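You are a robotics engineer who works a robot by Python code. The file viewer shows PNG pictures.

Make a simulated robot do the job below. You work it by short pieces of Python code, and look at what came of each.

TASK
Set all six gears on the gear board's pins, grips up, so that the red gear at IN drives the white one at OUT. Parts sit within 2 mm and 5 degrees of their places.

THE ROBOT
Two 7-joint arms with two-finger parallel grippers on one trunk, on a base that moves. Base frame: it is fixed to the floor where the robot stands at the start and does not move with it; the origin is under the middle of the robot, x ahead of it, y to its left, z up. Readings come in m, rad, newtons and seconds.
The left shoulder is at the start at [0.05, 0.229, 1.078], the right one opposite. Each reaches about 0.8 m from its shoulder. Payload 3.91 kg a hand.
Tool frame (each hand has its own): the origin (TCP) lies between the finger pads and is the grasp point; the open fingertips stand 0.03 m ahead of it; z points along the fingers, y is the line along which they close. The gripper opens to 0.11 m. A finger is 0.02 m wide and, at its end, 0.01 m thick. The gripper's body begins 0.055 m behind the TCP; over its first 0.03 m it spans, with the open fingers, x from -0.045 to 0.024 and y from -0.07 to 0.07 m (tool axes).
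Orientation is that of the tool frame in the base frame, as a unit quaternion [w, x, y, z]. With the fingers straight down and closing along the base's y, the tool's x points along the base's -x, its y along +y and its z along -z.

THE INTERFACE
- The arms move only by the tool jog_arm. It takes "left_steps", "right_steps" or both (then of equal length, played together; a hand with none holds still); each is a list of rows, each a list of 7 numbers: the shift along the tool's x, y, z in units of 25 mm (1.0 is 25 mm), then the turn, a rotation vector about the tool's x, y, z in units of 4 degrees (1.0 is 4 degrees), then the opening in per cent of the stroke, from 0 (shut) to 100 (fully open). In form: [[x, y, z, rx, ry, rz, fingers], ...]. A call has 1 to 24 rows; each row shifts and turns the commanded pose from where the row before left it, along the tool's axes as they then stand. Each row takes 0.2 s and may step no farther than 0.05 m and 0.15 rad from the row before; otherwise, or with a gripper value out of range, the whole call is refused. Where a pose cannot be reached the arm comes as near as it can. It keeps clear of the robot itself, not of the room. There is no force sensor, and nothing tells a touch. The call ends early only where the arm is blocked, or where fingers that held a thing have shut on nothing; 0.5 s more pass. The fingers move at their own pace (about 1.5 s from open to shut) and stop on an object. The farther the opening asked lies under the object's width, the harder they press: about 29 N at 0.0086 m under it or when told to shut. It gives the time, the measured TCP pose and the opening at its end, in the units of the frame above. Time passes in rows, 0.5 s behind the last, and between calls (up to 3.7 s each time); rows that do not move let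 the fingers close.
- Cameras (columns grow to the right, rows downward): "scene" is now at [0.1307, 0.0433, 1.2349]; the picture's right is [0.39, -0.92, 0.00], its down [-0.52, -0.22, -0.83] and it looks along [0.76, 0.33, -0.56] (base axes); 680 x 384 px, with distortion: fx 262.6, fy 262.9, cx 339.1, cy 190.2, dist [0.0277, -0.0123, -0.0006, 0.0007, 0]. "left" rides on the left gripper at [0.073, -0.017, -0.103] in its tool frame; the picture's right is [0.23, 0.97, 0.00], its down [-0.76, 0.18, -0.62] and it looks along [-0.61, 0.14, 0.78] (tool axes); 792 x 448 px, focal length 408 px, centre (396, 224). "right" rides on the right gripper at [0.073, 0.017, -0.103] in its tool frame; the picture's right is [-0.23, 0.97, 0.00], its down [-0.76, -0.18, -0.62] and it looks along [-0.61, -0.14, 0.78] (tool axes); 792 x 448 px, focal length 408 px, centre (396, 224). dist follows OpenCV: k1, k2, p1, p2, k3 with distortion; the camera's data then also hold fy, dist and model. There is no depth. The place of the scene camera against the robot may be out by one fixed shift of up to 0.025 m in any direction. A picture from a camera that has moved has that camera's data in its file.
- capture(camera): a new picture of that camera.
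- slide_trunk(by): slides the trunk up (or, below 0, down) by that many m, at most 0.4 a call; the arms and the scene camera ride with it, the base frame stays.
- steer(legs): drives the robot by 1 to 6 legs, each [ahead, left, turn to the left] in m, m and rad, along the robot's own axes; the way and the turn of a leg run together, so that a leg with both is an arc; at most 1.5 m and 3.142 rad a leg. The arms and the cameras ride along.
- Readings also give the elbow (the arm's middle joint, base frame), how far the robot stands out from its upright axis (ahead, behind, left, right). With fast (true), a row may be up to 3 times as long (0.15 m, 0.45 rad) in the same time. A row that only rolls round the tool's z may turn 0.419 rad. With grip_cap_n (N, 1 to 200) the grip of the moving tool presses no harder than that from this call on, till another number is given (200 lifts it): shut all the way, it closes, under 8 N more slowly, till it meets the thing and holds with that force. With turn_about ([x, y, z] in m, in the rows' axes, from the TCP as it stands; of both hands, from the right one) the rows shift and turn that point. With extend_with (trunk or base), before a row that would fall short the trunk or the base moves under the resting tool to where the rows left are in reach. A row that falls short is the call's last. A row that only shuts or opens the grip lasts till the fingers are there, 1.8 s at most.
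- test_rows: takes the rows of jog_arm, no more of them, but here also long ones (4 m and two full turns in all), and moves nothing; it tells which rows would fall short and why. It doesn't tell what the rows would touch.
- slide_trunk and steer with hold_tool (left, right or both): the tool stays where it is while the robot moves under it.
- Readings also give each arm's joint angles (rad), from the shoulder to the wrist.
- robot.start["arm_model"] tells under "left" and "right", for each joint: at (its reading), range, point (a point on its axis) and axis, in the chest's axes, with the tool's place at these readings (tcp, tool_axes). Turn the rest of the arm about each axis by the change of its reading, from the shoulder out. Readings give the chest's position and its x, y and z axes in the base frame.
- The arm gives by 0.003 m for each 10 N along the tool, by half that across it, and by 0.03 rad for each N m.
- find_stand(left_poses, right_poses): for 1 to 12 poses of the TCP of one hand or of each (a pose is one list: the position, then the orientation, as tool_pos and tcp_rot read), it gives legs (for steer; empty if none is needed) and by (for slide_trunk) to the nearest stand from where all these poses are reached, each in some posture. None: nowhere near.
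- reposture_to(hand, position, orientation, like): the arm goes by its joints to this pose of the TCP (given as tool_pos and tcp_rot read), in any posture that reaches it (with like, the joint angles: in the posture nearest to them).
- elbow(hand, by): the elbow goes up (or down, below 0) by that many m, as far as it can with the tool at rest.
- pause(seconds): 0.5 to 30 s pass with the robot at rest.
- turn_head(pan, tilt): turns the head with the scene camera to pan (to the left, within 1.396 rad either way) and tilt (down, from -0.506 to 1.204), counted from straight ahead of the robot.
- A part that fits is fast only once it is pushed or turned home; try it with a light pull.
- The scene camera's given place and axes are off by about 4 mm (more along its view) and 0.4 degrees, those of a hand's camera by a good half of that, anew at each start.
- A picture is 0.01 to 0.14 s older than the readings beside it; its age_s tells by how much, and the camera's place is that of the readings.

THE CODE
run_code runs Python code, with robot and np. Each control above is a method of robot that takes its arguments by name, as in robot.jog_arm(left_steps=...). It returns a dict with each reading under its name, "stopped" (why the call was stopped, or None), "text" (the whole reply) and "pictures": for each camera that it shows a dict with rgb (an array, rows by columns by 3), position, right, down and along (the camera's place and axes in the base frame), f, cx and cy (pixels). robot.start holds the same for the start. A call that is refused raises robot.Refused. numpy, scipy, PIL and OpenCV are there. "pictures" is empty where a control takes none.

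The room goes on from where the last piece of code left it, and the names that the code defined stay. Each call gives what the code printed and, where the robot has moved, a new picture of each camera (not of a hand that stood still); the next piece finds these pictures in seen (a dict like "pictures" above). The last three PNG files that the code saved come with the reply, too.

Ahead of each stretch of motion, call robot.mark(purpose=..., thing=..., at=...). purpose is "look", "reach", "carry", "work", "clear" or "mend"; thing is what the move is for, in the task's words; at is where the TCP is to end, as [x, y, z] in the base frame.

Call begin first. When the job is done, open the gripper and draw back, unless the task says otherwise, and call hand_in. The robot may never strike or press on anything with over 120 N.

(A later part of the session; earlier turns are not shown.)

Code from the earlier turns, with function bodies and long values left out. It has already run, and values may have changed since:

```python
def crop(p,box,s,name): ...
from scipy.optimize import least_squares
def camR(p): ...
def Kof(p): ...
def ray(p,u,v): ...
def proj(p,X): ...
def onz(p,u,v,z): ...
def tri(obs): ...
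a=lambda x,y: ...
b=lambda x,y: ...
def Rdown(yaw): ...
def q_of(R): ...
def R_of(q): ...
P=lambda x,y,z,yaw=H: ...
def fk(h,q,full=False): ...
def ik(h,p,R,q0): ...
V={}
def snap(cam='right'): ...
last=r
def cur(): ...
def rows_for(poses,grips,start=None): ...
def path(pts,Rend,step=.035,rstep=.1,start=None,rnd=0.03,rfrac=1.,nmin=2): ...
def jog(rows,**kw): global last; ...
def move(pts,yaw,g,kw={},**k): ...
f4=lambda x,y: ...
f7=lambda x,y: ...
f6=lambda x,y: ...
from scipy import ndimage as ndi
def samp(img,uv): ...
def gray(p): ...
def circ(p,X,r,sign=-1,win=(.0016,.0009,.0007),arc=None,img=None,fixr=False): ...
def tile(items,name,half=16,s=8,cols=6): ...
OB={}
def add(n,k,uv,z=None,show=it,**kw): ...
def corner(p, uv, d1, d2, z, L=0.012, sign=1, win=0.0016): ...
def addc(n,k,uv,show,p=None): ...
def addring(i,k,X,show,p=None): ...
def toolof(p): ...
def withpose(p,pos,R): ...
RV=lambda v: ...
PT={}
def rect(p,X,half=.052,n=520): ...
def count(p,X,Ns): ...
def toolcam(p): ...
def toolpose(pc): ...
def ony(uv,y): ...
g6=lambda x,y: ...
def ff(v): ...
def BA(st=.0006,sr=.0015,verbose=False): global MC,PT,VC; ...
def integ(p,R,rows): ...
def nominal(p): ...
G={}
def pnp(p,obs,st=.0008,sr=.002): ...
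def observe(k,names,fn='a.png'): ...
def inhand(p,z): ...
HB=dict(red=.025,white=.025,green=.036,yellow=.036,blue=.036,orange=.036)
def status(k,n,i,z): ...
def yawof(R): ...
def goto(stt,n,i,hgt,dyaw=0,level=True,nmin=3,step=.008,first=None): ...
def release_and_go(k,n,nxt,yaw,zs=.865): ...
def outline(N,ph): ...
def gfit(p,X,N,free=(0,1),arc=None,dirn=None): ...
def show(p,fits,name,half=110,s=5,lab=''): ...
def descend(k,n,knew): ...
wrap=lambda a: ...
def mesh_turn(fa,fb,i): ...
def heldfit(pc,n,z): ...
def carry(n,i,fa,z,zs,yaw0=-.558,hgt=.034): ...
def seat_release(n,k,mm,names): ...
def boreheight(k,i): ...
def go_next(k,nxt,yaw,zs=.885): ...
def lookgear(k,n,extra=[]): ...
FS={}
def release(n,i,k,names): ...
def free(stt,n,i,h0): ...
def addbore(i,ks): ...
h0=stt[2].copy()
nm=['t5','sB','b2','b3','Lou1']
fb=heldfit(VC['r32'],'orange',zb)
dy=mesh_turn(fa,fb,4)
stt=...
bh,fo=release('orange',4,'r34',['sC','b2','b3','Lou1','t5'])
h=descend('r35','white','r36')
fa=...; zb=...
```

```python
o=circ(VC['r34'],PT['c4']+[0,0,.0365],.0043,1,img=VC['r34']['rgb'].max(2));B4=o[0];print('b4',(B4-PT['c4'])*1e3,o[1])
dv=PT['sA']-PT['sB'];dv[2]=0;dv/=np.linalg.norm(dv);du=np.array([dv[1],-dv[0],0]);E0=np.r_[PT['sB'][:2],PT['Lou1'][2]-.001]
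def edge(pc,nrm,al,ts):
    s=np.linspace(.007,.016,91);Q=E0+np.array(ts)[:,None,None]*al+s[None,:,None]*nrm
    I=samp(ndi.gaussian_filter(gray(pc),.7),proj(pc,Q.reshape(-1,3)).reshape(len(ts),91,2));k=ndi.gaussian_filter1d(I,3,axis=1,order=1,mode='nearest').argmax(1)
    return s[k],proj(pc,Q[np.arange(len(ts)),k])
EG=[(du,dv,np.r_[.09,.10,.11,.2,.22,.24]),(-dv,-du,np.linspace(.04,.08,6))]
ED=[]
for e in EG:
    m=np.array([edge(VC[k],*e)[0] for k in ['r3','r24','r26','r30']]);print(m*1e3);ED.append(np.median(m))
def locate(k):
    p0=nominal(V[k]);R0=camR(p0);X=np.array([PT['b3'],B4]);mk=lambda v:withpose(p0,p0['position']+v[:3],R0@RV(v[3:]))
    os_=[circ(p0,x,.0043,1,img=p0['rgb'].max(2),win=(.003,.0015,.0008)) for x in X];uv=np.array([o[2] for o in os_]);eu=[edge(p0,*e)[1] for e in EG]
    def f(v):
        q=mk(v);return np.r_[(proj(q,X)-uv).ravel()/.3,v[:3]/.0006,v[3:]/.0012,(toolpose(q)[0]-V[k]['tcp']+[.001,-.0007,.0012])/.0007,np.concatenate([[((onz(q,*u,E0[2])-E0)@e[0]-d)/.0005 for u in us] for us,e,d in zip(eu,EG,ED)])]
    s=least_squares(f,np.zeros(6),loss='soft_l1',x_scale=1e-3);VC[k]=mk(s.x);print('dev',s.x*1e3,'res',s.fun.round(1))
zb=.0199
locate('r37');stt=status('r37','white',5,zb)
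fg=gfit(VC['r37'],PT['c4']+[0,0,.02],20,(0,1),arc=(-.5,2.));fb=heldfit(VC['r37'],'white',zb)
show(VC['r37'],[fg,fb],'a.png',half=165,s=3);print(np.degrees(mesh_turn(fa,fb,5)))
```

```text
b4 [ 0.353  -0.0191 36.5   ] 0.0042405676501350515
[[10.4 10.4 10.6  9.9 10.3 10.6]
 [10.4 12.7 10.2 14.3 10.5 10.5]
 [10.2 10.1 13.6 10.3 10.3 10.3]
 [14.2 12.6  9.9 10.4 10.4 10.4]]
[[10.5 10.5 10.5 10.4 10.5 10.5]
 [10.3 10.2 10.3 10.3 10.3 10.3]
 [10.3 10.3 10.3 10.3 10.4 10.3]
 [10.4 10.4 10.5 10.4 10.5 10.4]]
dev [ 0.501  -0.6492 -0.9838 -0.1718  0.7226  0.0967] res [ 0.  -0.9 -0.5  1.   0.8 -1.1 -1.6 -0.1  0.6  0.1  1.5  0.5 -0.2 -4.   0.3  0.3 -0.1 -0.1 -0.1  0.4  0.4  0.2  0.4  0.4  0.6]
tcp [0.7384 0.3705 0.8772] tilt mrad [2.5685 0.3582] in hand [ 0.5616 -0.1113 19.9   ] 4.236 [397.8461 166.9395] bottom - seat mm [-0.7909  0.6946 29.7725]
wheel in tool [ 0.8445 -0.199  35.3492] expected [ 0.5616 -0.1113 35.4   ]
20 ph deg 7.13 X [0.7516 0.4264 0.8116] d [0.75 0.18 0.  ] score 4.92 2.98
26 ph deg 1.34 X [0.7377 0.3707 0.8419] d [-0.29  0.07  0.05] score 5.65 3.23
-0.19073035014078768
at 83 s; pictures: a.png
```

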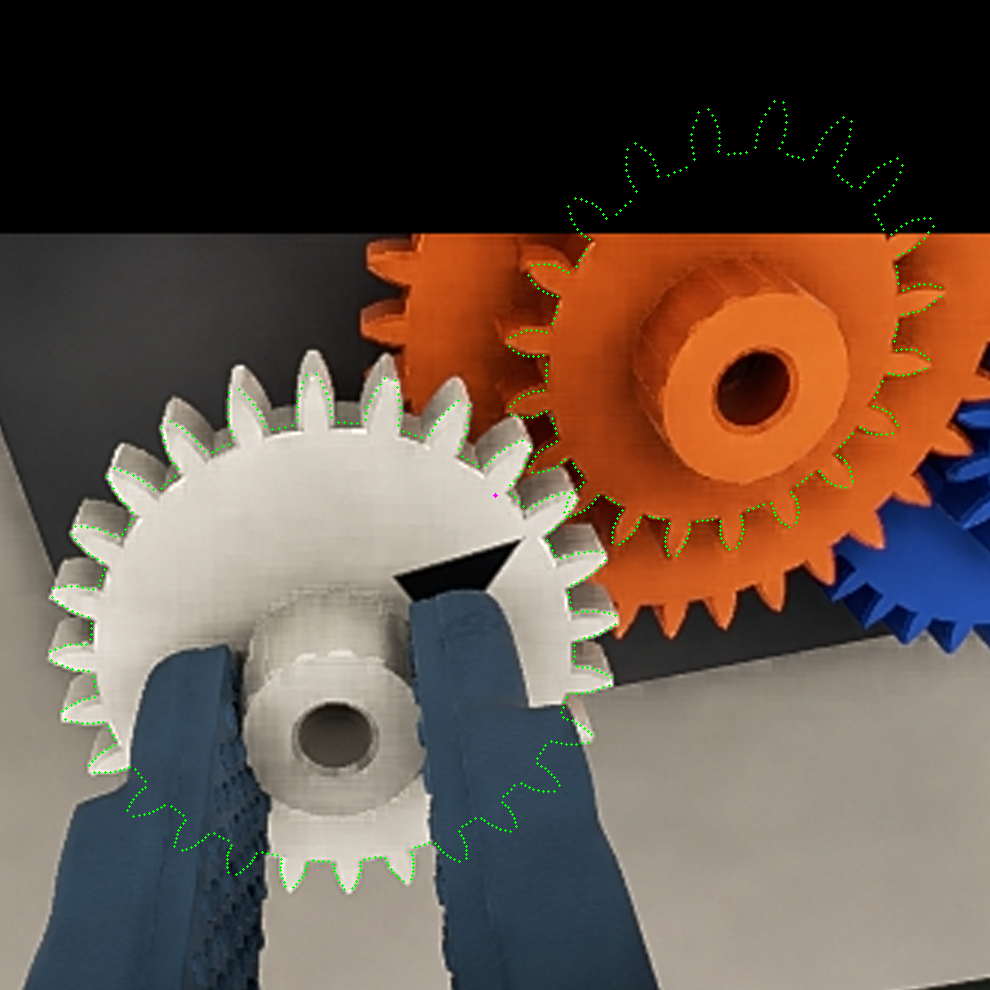

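```python
h0=stt[2].copy();fa['ph']=np.radians(6.8)
goto(stt,'white',5,.0195,dyaw=mesh_turn(fa,fb,5),level=False,first=.002,nmin=4)
V['r38']=snap();locate('r38');stt=status('r38','white',5,zb)
fb=heldfit(VC['r38'],'white',zb);dy=mesh_turn(fa,fb,5);print(np.degrees(dy))
if free(stt,'white',5,h0):
    goto(stt,'white',5,0.,dyaw=dy if abs(dy)>.006 else 0,level=False,nmin=5)
    V['r39']=snap();locate('r39');stt=status('r39','white',5,zb);crop(V['r39'],(290,0,690,240),4,'a.png')
```

```text
t 84.4 stopped None [0.7401, 0.3695, 0.8685] [0.001, 0.27, 0.963, 0.002] gap 0.02 [1.515, 1.84, -1.595, 2.187, -1.6, 1.496, -2.414] chest [0.5423, 0.8566, 1.0773]
dev [ 0.7569 -0.8525 -0.1469 -0.0334  0.4905  0.1314] res [ 0.5 -0.2 -0.7  1.1  1.3 -1.4 -0.2 -0.   0.4  0.1  0.6 -1.4  1.   0.5  0.1  0.3 -0.1  0.1 -0.1  0.1  0.1  0.1  0.3  0.1  0.1]
tcp [0.7395 0.3692 0.868 ] tilt mrad [4.0644 3.3938] in hand [ 0.475  -0.1309 19.9   ] 4.226 [397.8476 167.1655] bottom - seat mm [ 0.4093 -0.4713 20.5312]
wheel in tool [ 0.7267 -0.1407 35.7638] expected [ 0.475  -0.1309 35.4   ]
0.9860821539065703
t 85.6 stopped None [0.7388, 0.3696, 0.8503] [0.006, 0.259, 0.966, 0.003] gap 0.02 [1.482, 1.841, -1.635, 2.19, -1.639, 1.421, -2.431] chest [0.5425, 0.8566, 1.0773]
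dev [-1.0468 -0.3661 -0.6305  0.3918  0.2585 -0.289 ] res [ 0.4 -1.1 -0.7  1.1 -1.7 -0.6 -1.1  0.3  0.2 -0.2  1.4 -1.   0.5  0.3  0.5 -0.1 -0.3 -0.2 -0.2 -0.   0.2 -0.   0.2  0.2  0.2]
tcp [0.7388 0.3696 0.8494] tilt mrad [13.3204  1.1985] in hand [ 0.5613 -0.0724 19.9   ] 4.283 [397.9579 166.9172] bottom - seat mm [ 0.0672 -0.1291  1.9821]
at 86 s; pictures: scene, right, a.png
```

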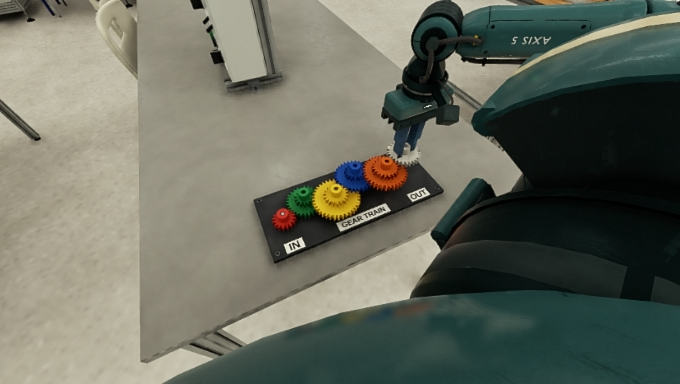

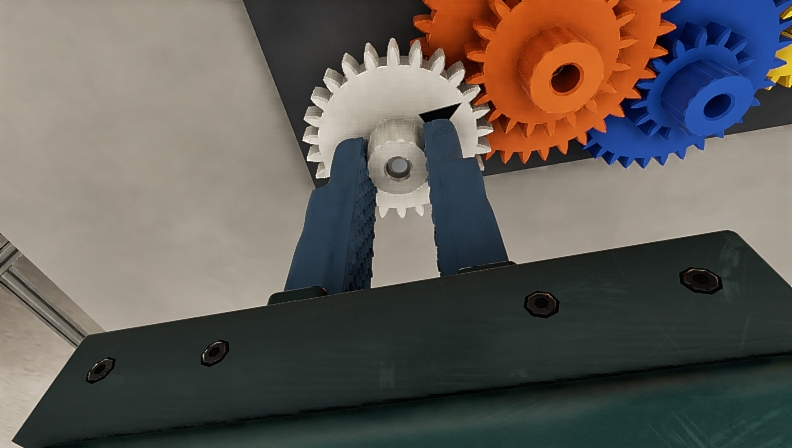

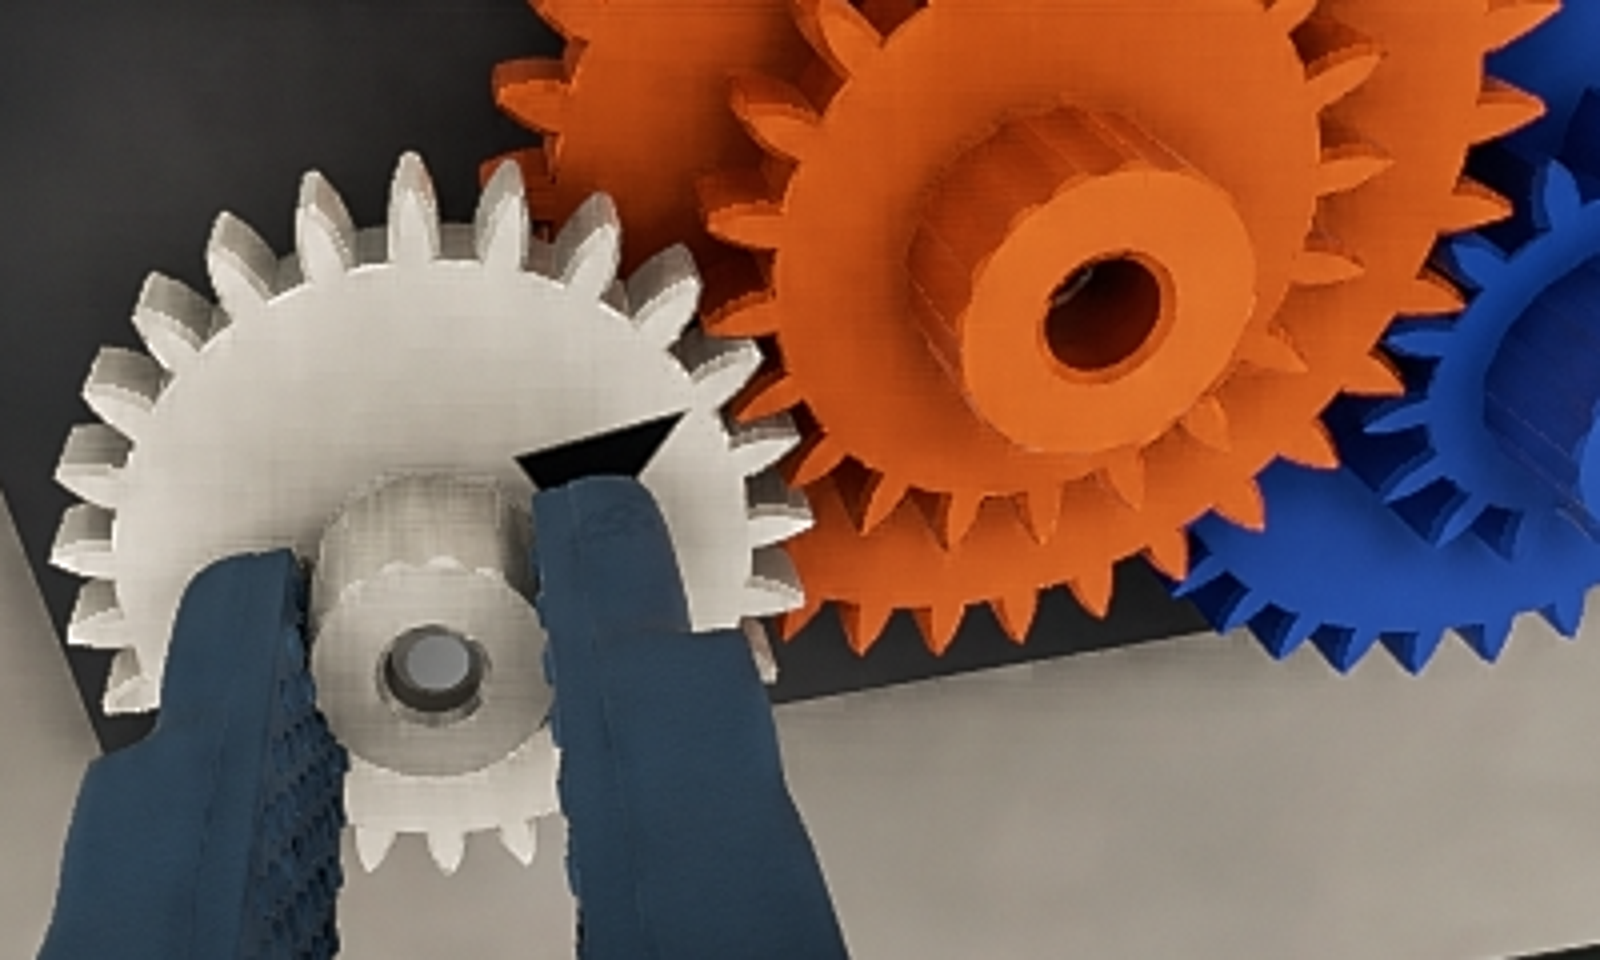

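```python
jog([[0,0,1.6/25,0,0,0,0]])
robot.mark(purpose="clear",thing="white gear",at=[.70,.43,.98])
jog([[0,0,0,0,0,0,38]]);V['r40']=snap();locate('r40')
crop(V['r40'],(290,0,690,240),4,'a.png')
f=gfit(VC['r40'],PT['c5']+[0,0,.0095],26,(0,1,2));print(f,boreheight('r40',5))
tile([('white',V['r40'],proj(VC['r40'],PT['t5'])[0],[[0,0]]),('red',V['r9b'],proj(VC['r9b'],PT['t0'])[0],[[0,0]])],'b.png',half=30,s=8,cols=2)
```

```text
t 86.1 stopped None [0.7392, 0.3693, 0.8513] [0.007, 0.258, 0.966, 0.002] gap 0.02 [1.48, 1.843, -1.637, 2.19, -1.641, 1.415, -2.435] chest [0.5426, 0.8567, 1.0774]
t 86.8 stopped None [0.737, 0.3659, 0.8485] [0.001, 0.261, 0.965, 0.001] gap 0.0419 [1.477, 1.836, -1.637, 2.183, -1.639, 1.426, -2.429] chest [0.5422, 0.8563, 1.0773]
dev [ 0.0278  0.0027 -0.6571  0.7805  0.6691 -0.5786] res [ 0.2 -0.8 -0.2  1.4  0.   0.  -1.1  0.7  0.6 -0.5  1.5  2.  -0.1  0.1  9.6 -0.3 -1.   0.1  1.7  0.2  0.2  0.2  0.3  0.3  0.3]
{'N': 26, 'ph': np.float64(0.02652794014032809), 'X': array([0.7384, 0.37  , 0.8127]), 'd': array([-0.4116,  0.0354,  0.655 ]), 'score': np.float64(5.596371836662245), 'base': np.float64(3.251162807808811)} [-0.0877 -0.1036 25.3956]
at 87 s; pictures: scene, right, a.png, b.png
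```

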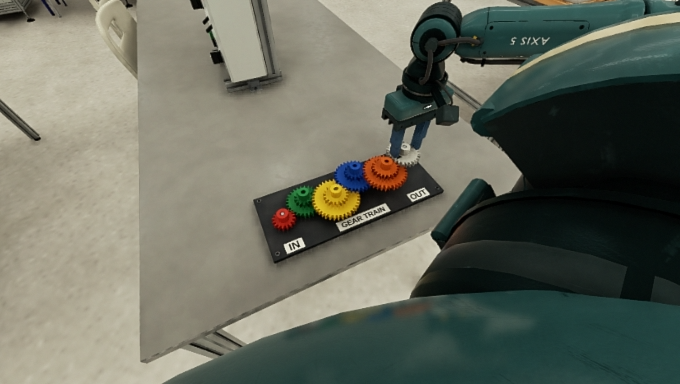

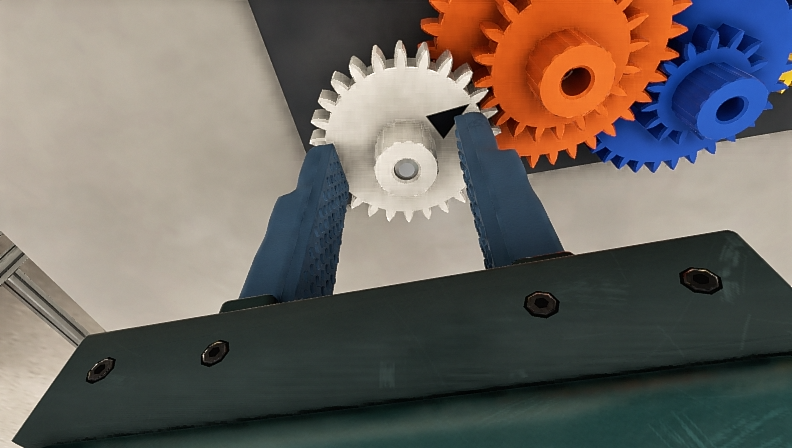

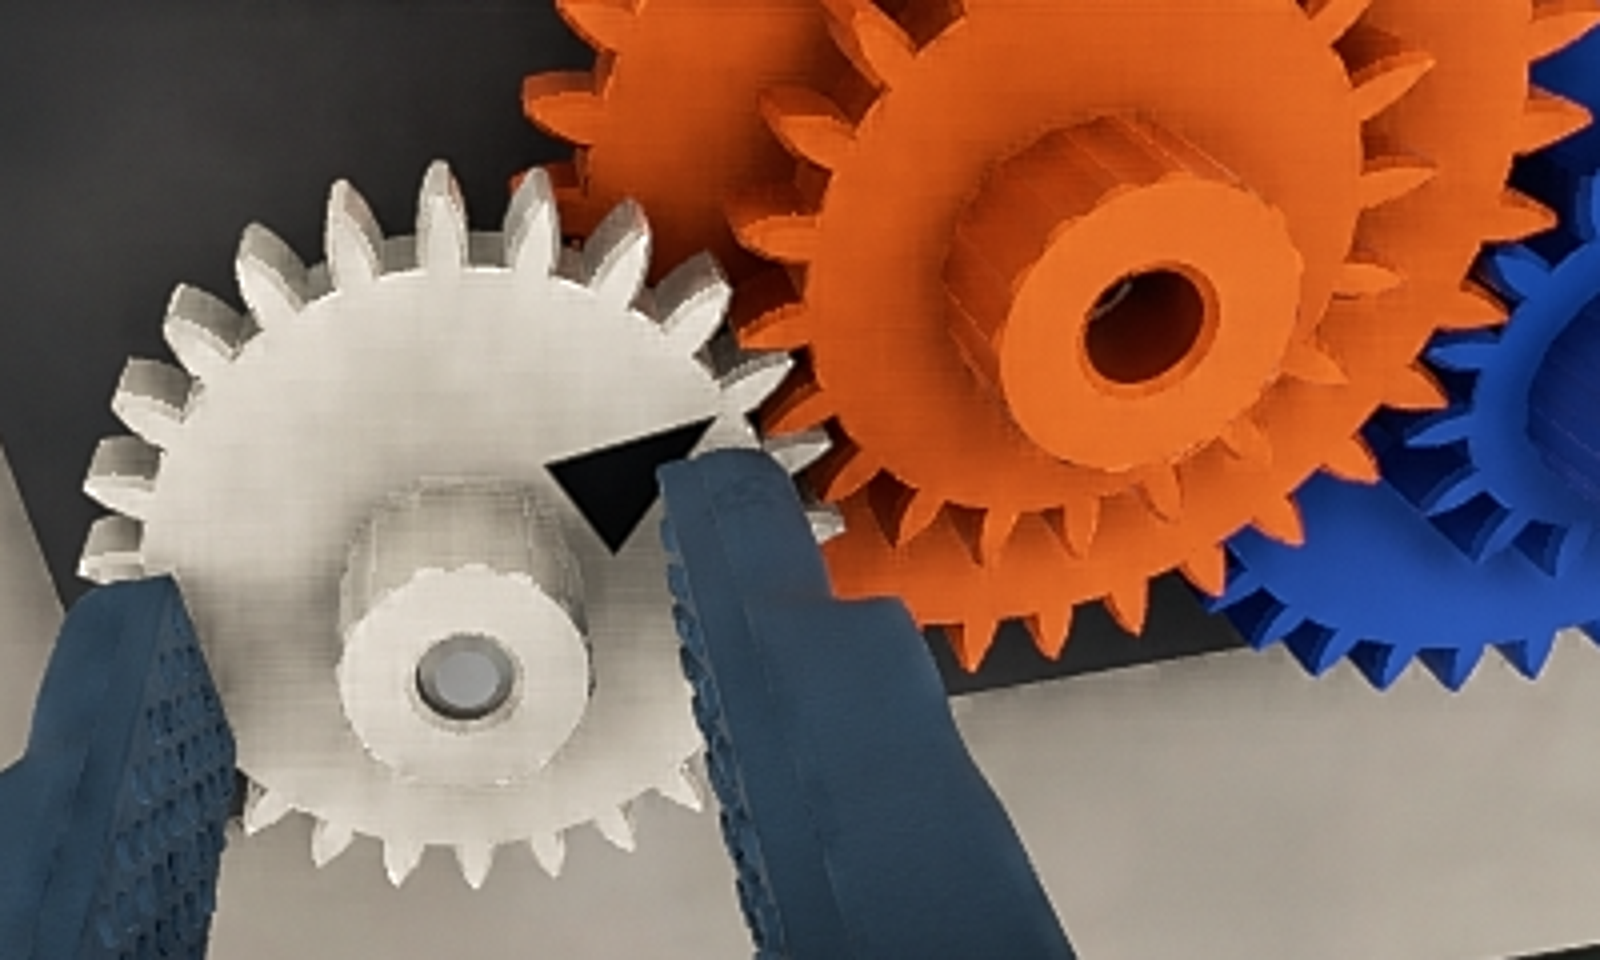

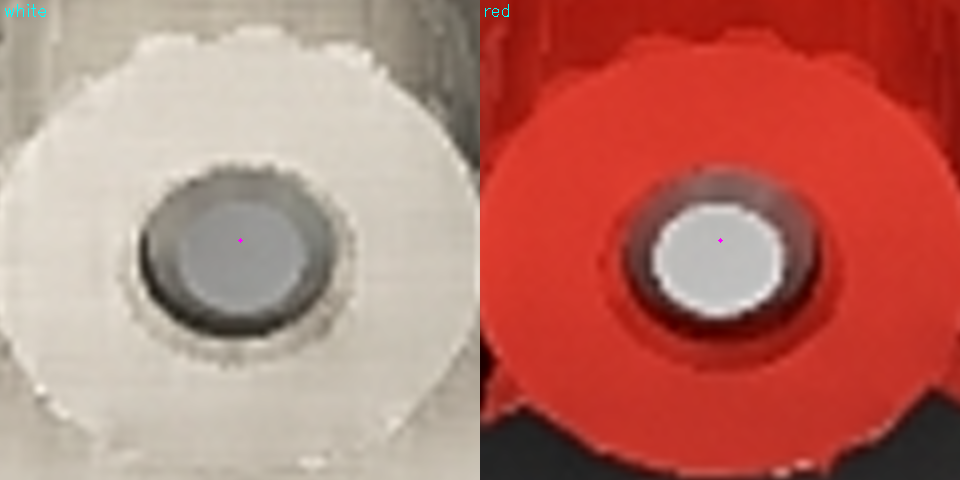

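```python
st=toolpose(VC['r40']);t=[.745,.485,1.02]
ps=path([np.r_[st[0][:2],.93],t],Rdown(-.53),step=.04,start=st,rnd=.04)
rows=rows_for(ps,[38 if p[2]<.89 else 100 for p,R in ps],st);tx=robot.test_rows(right_steps=rows)['text'];print(tx)
if 'every row' in tx:
    robot.mark(purpose="clear",thing="white gear",at=t);jog(rows);V['r41']=snap();crop(V['r41'],(180,0,620,220),4,'a.png');crop(snap('scene'),(240,120,460,275),7,'b.png')
```

```text
every row is in reach
t 88.8 stopped None [0.7443, 0.4847, 1.0206] [0.004, 0.261, 0.965, 0.0] gap 0.1094 [1.756, 1.539, -1.19, 2.365, -1.147, 1.948, -1.871] chest [0.5414, 0.8573, 1.0792]
at 89 s; pictures: scene, right, a.png, b.png
```

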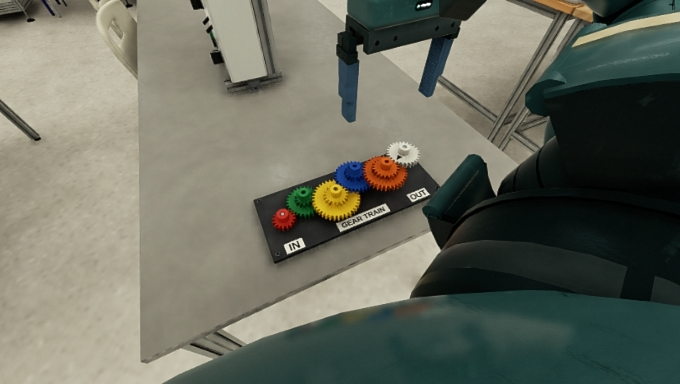

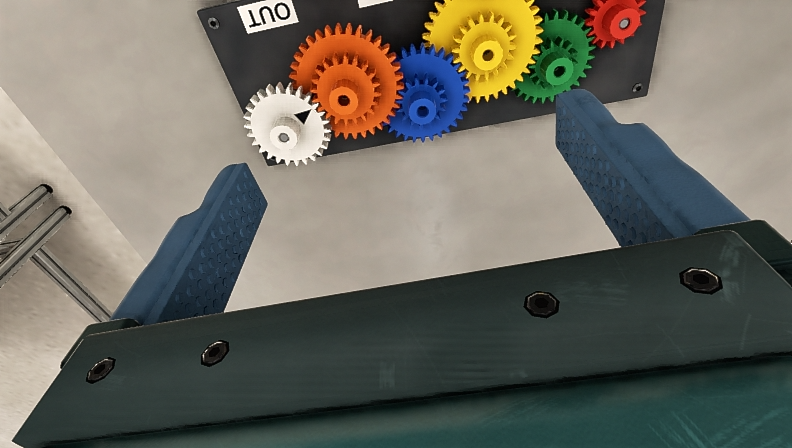

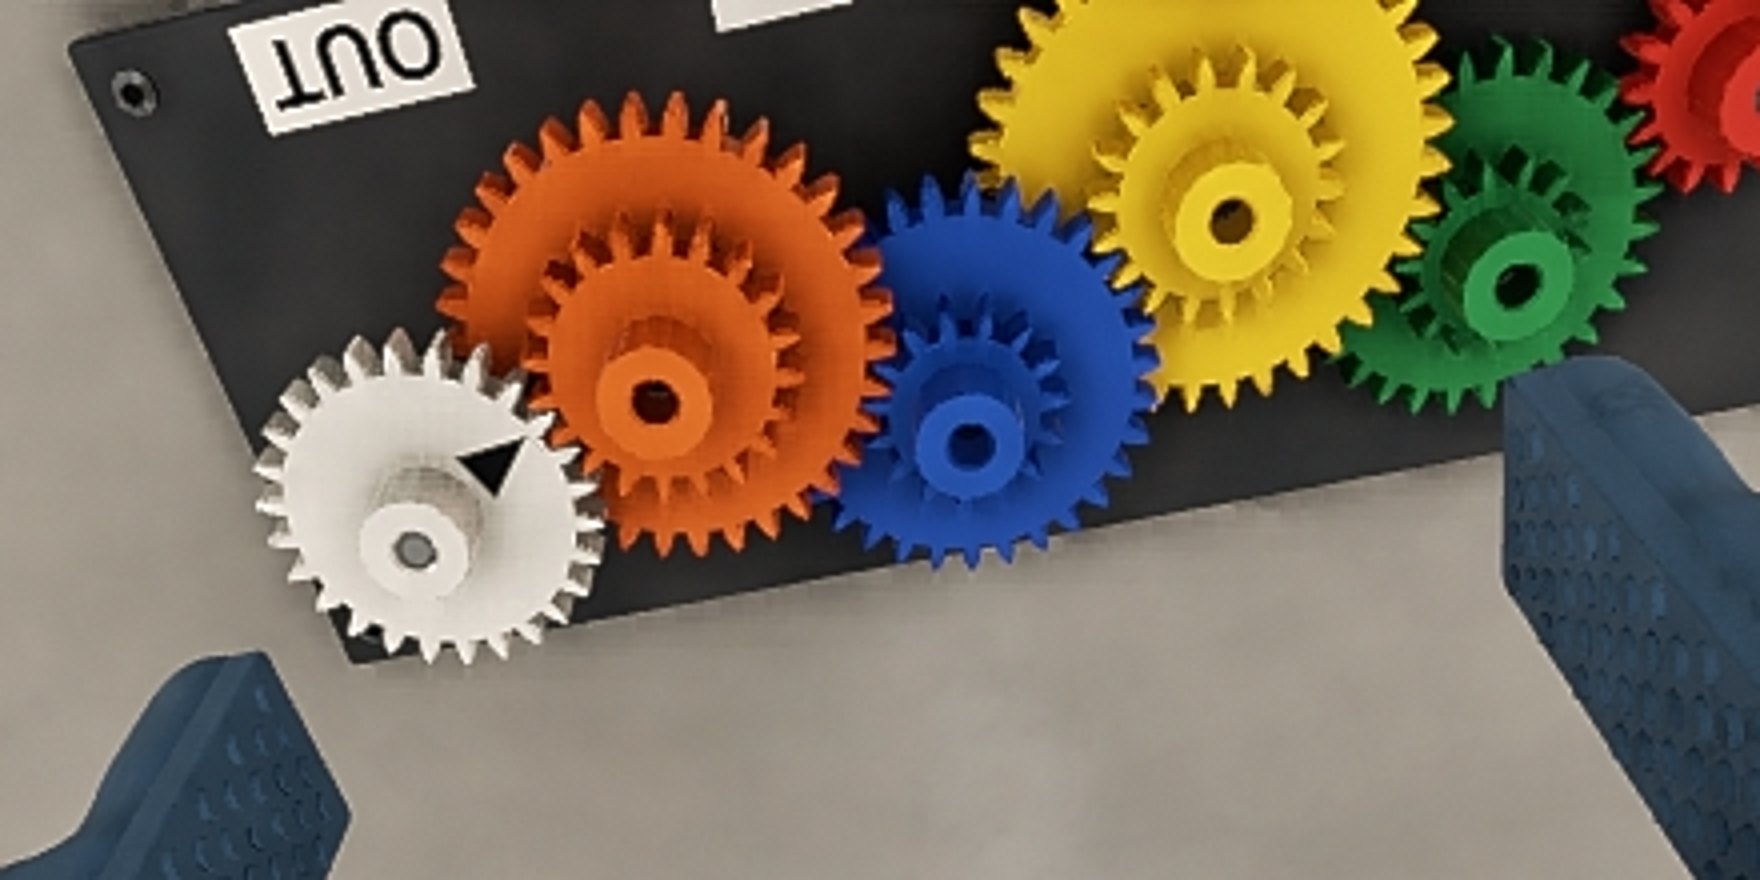

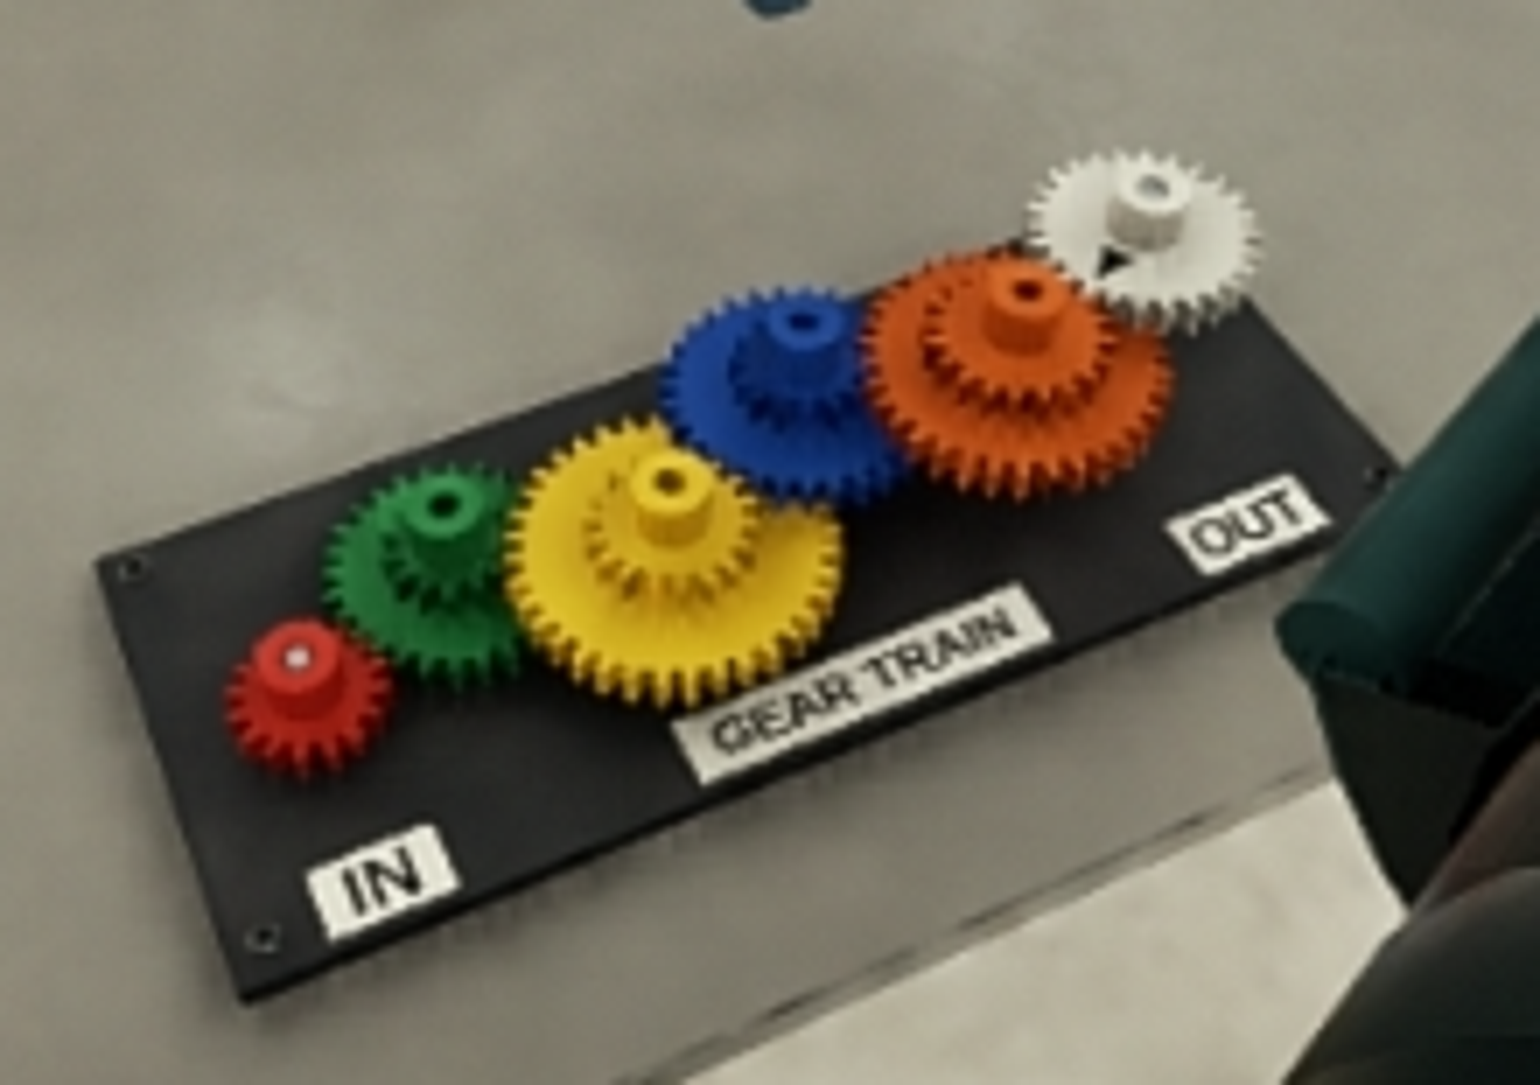

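```python
observe('r41',['sA','sC','Lou0','Lou1','b1','b2','b3'],'c.png')
VC['r41']=pnp(V['r41'],{n:OB[n]['r41'] for n in ['sA','sC','Lou0','Lou1']})
for i,(n,ks) in enumerate([('red',['r9b','r14','r20']),('green',['r15','r20','r26']),('yellow',['r21','r26','r33']),('blue',['r27','r30','r33']),('orange',['r34','r39','r40']),('white',['r40'])]):
    X=PT[f'c{i}']+[0,0,HB[n]+.0005];ob=[(VC[k],*circ(VC[k],X,.0043,1,img=VC[k]['rgb'].max(2),win=(.001,.0008))[2]) for k in ks+['r41']]
    Y,e=tri(ob);print(n,'off its place, mm',((Y-X)*1e3).round(2),'last view',((onz(*ob[-1],X[2])-X)*1e3).round(2)[:2])
```

```text
red off its place, mm [0.07 0.08 0.21] last view [0.3  0.16]
green off its place, mm [ 0.07 -0.01  0.  ] last view [0.08 0.04]
yellow off its place, mm [ 0.26 -0.1   0.11] last view [ 0.28 -0.05]
blue off its place, mm [ 0.04 -0.19 -0.28] last view [ 0.14 -0.11]
orange off its place, mm [0.24 0.09 0.05] last view [0.14 0.21]
white off its place, mm [-0.21 -0.01  0.14] last view [-0.18 -0.08]
at 89 s; pictures: c.png
```

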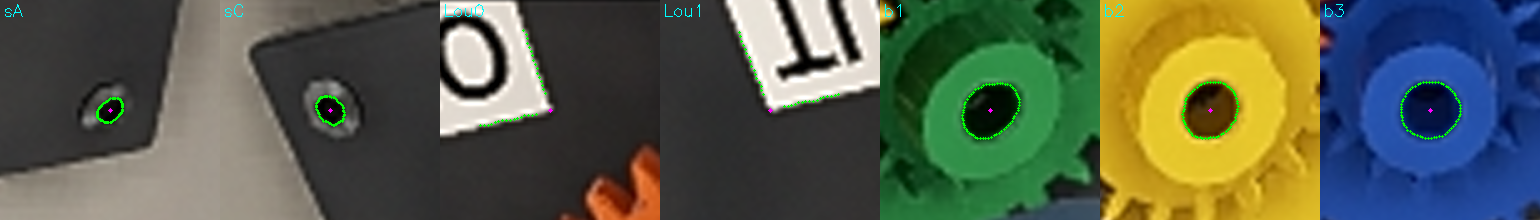

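Request:
hand_in()

```text
Handed in.
```

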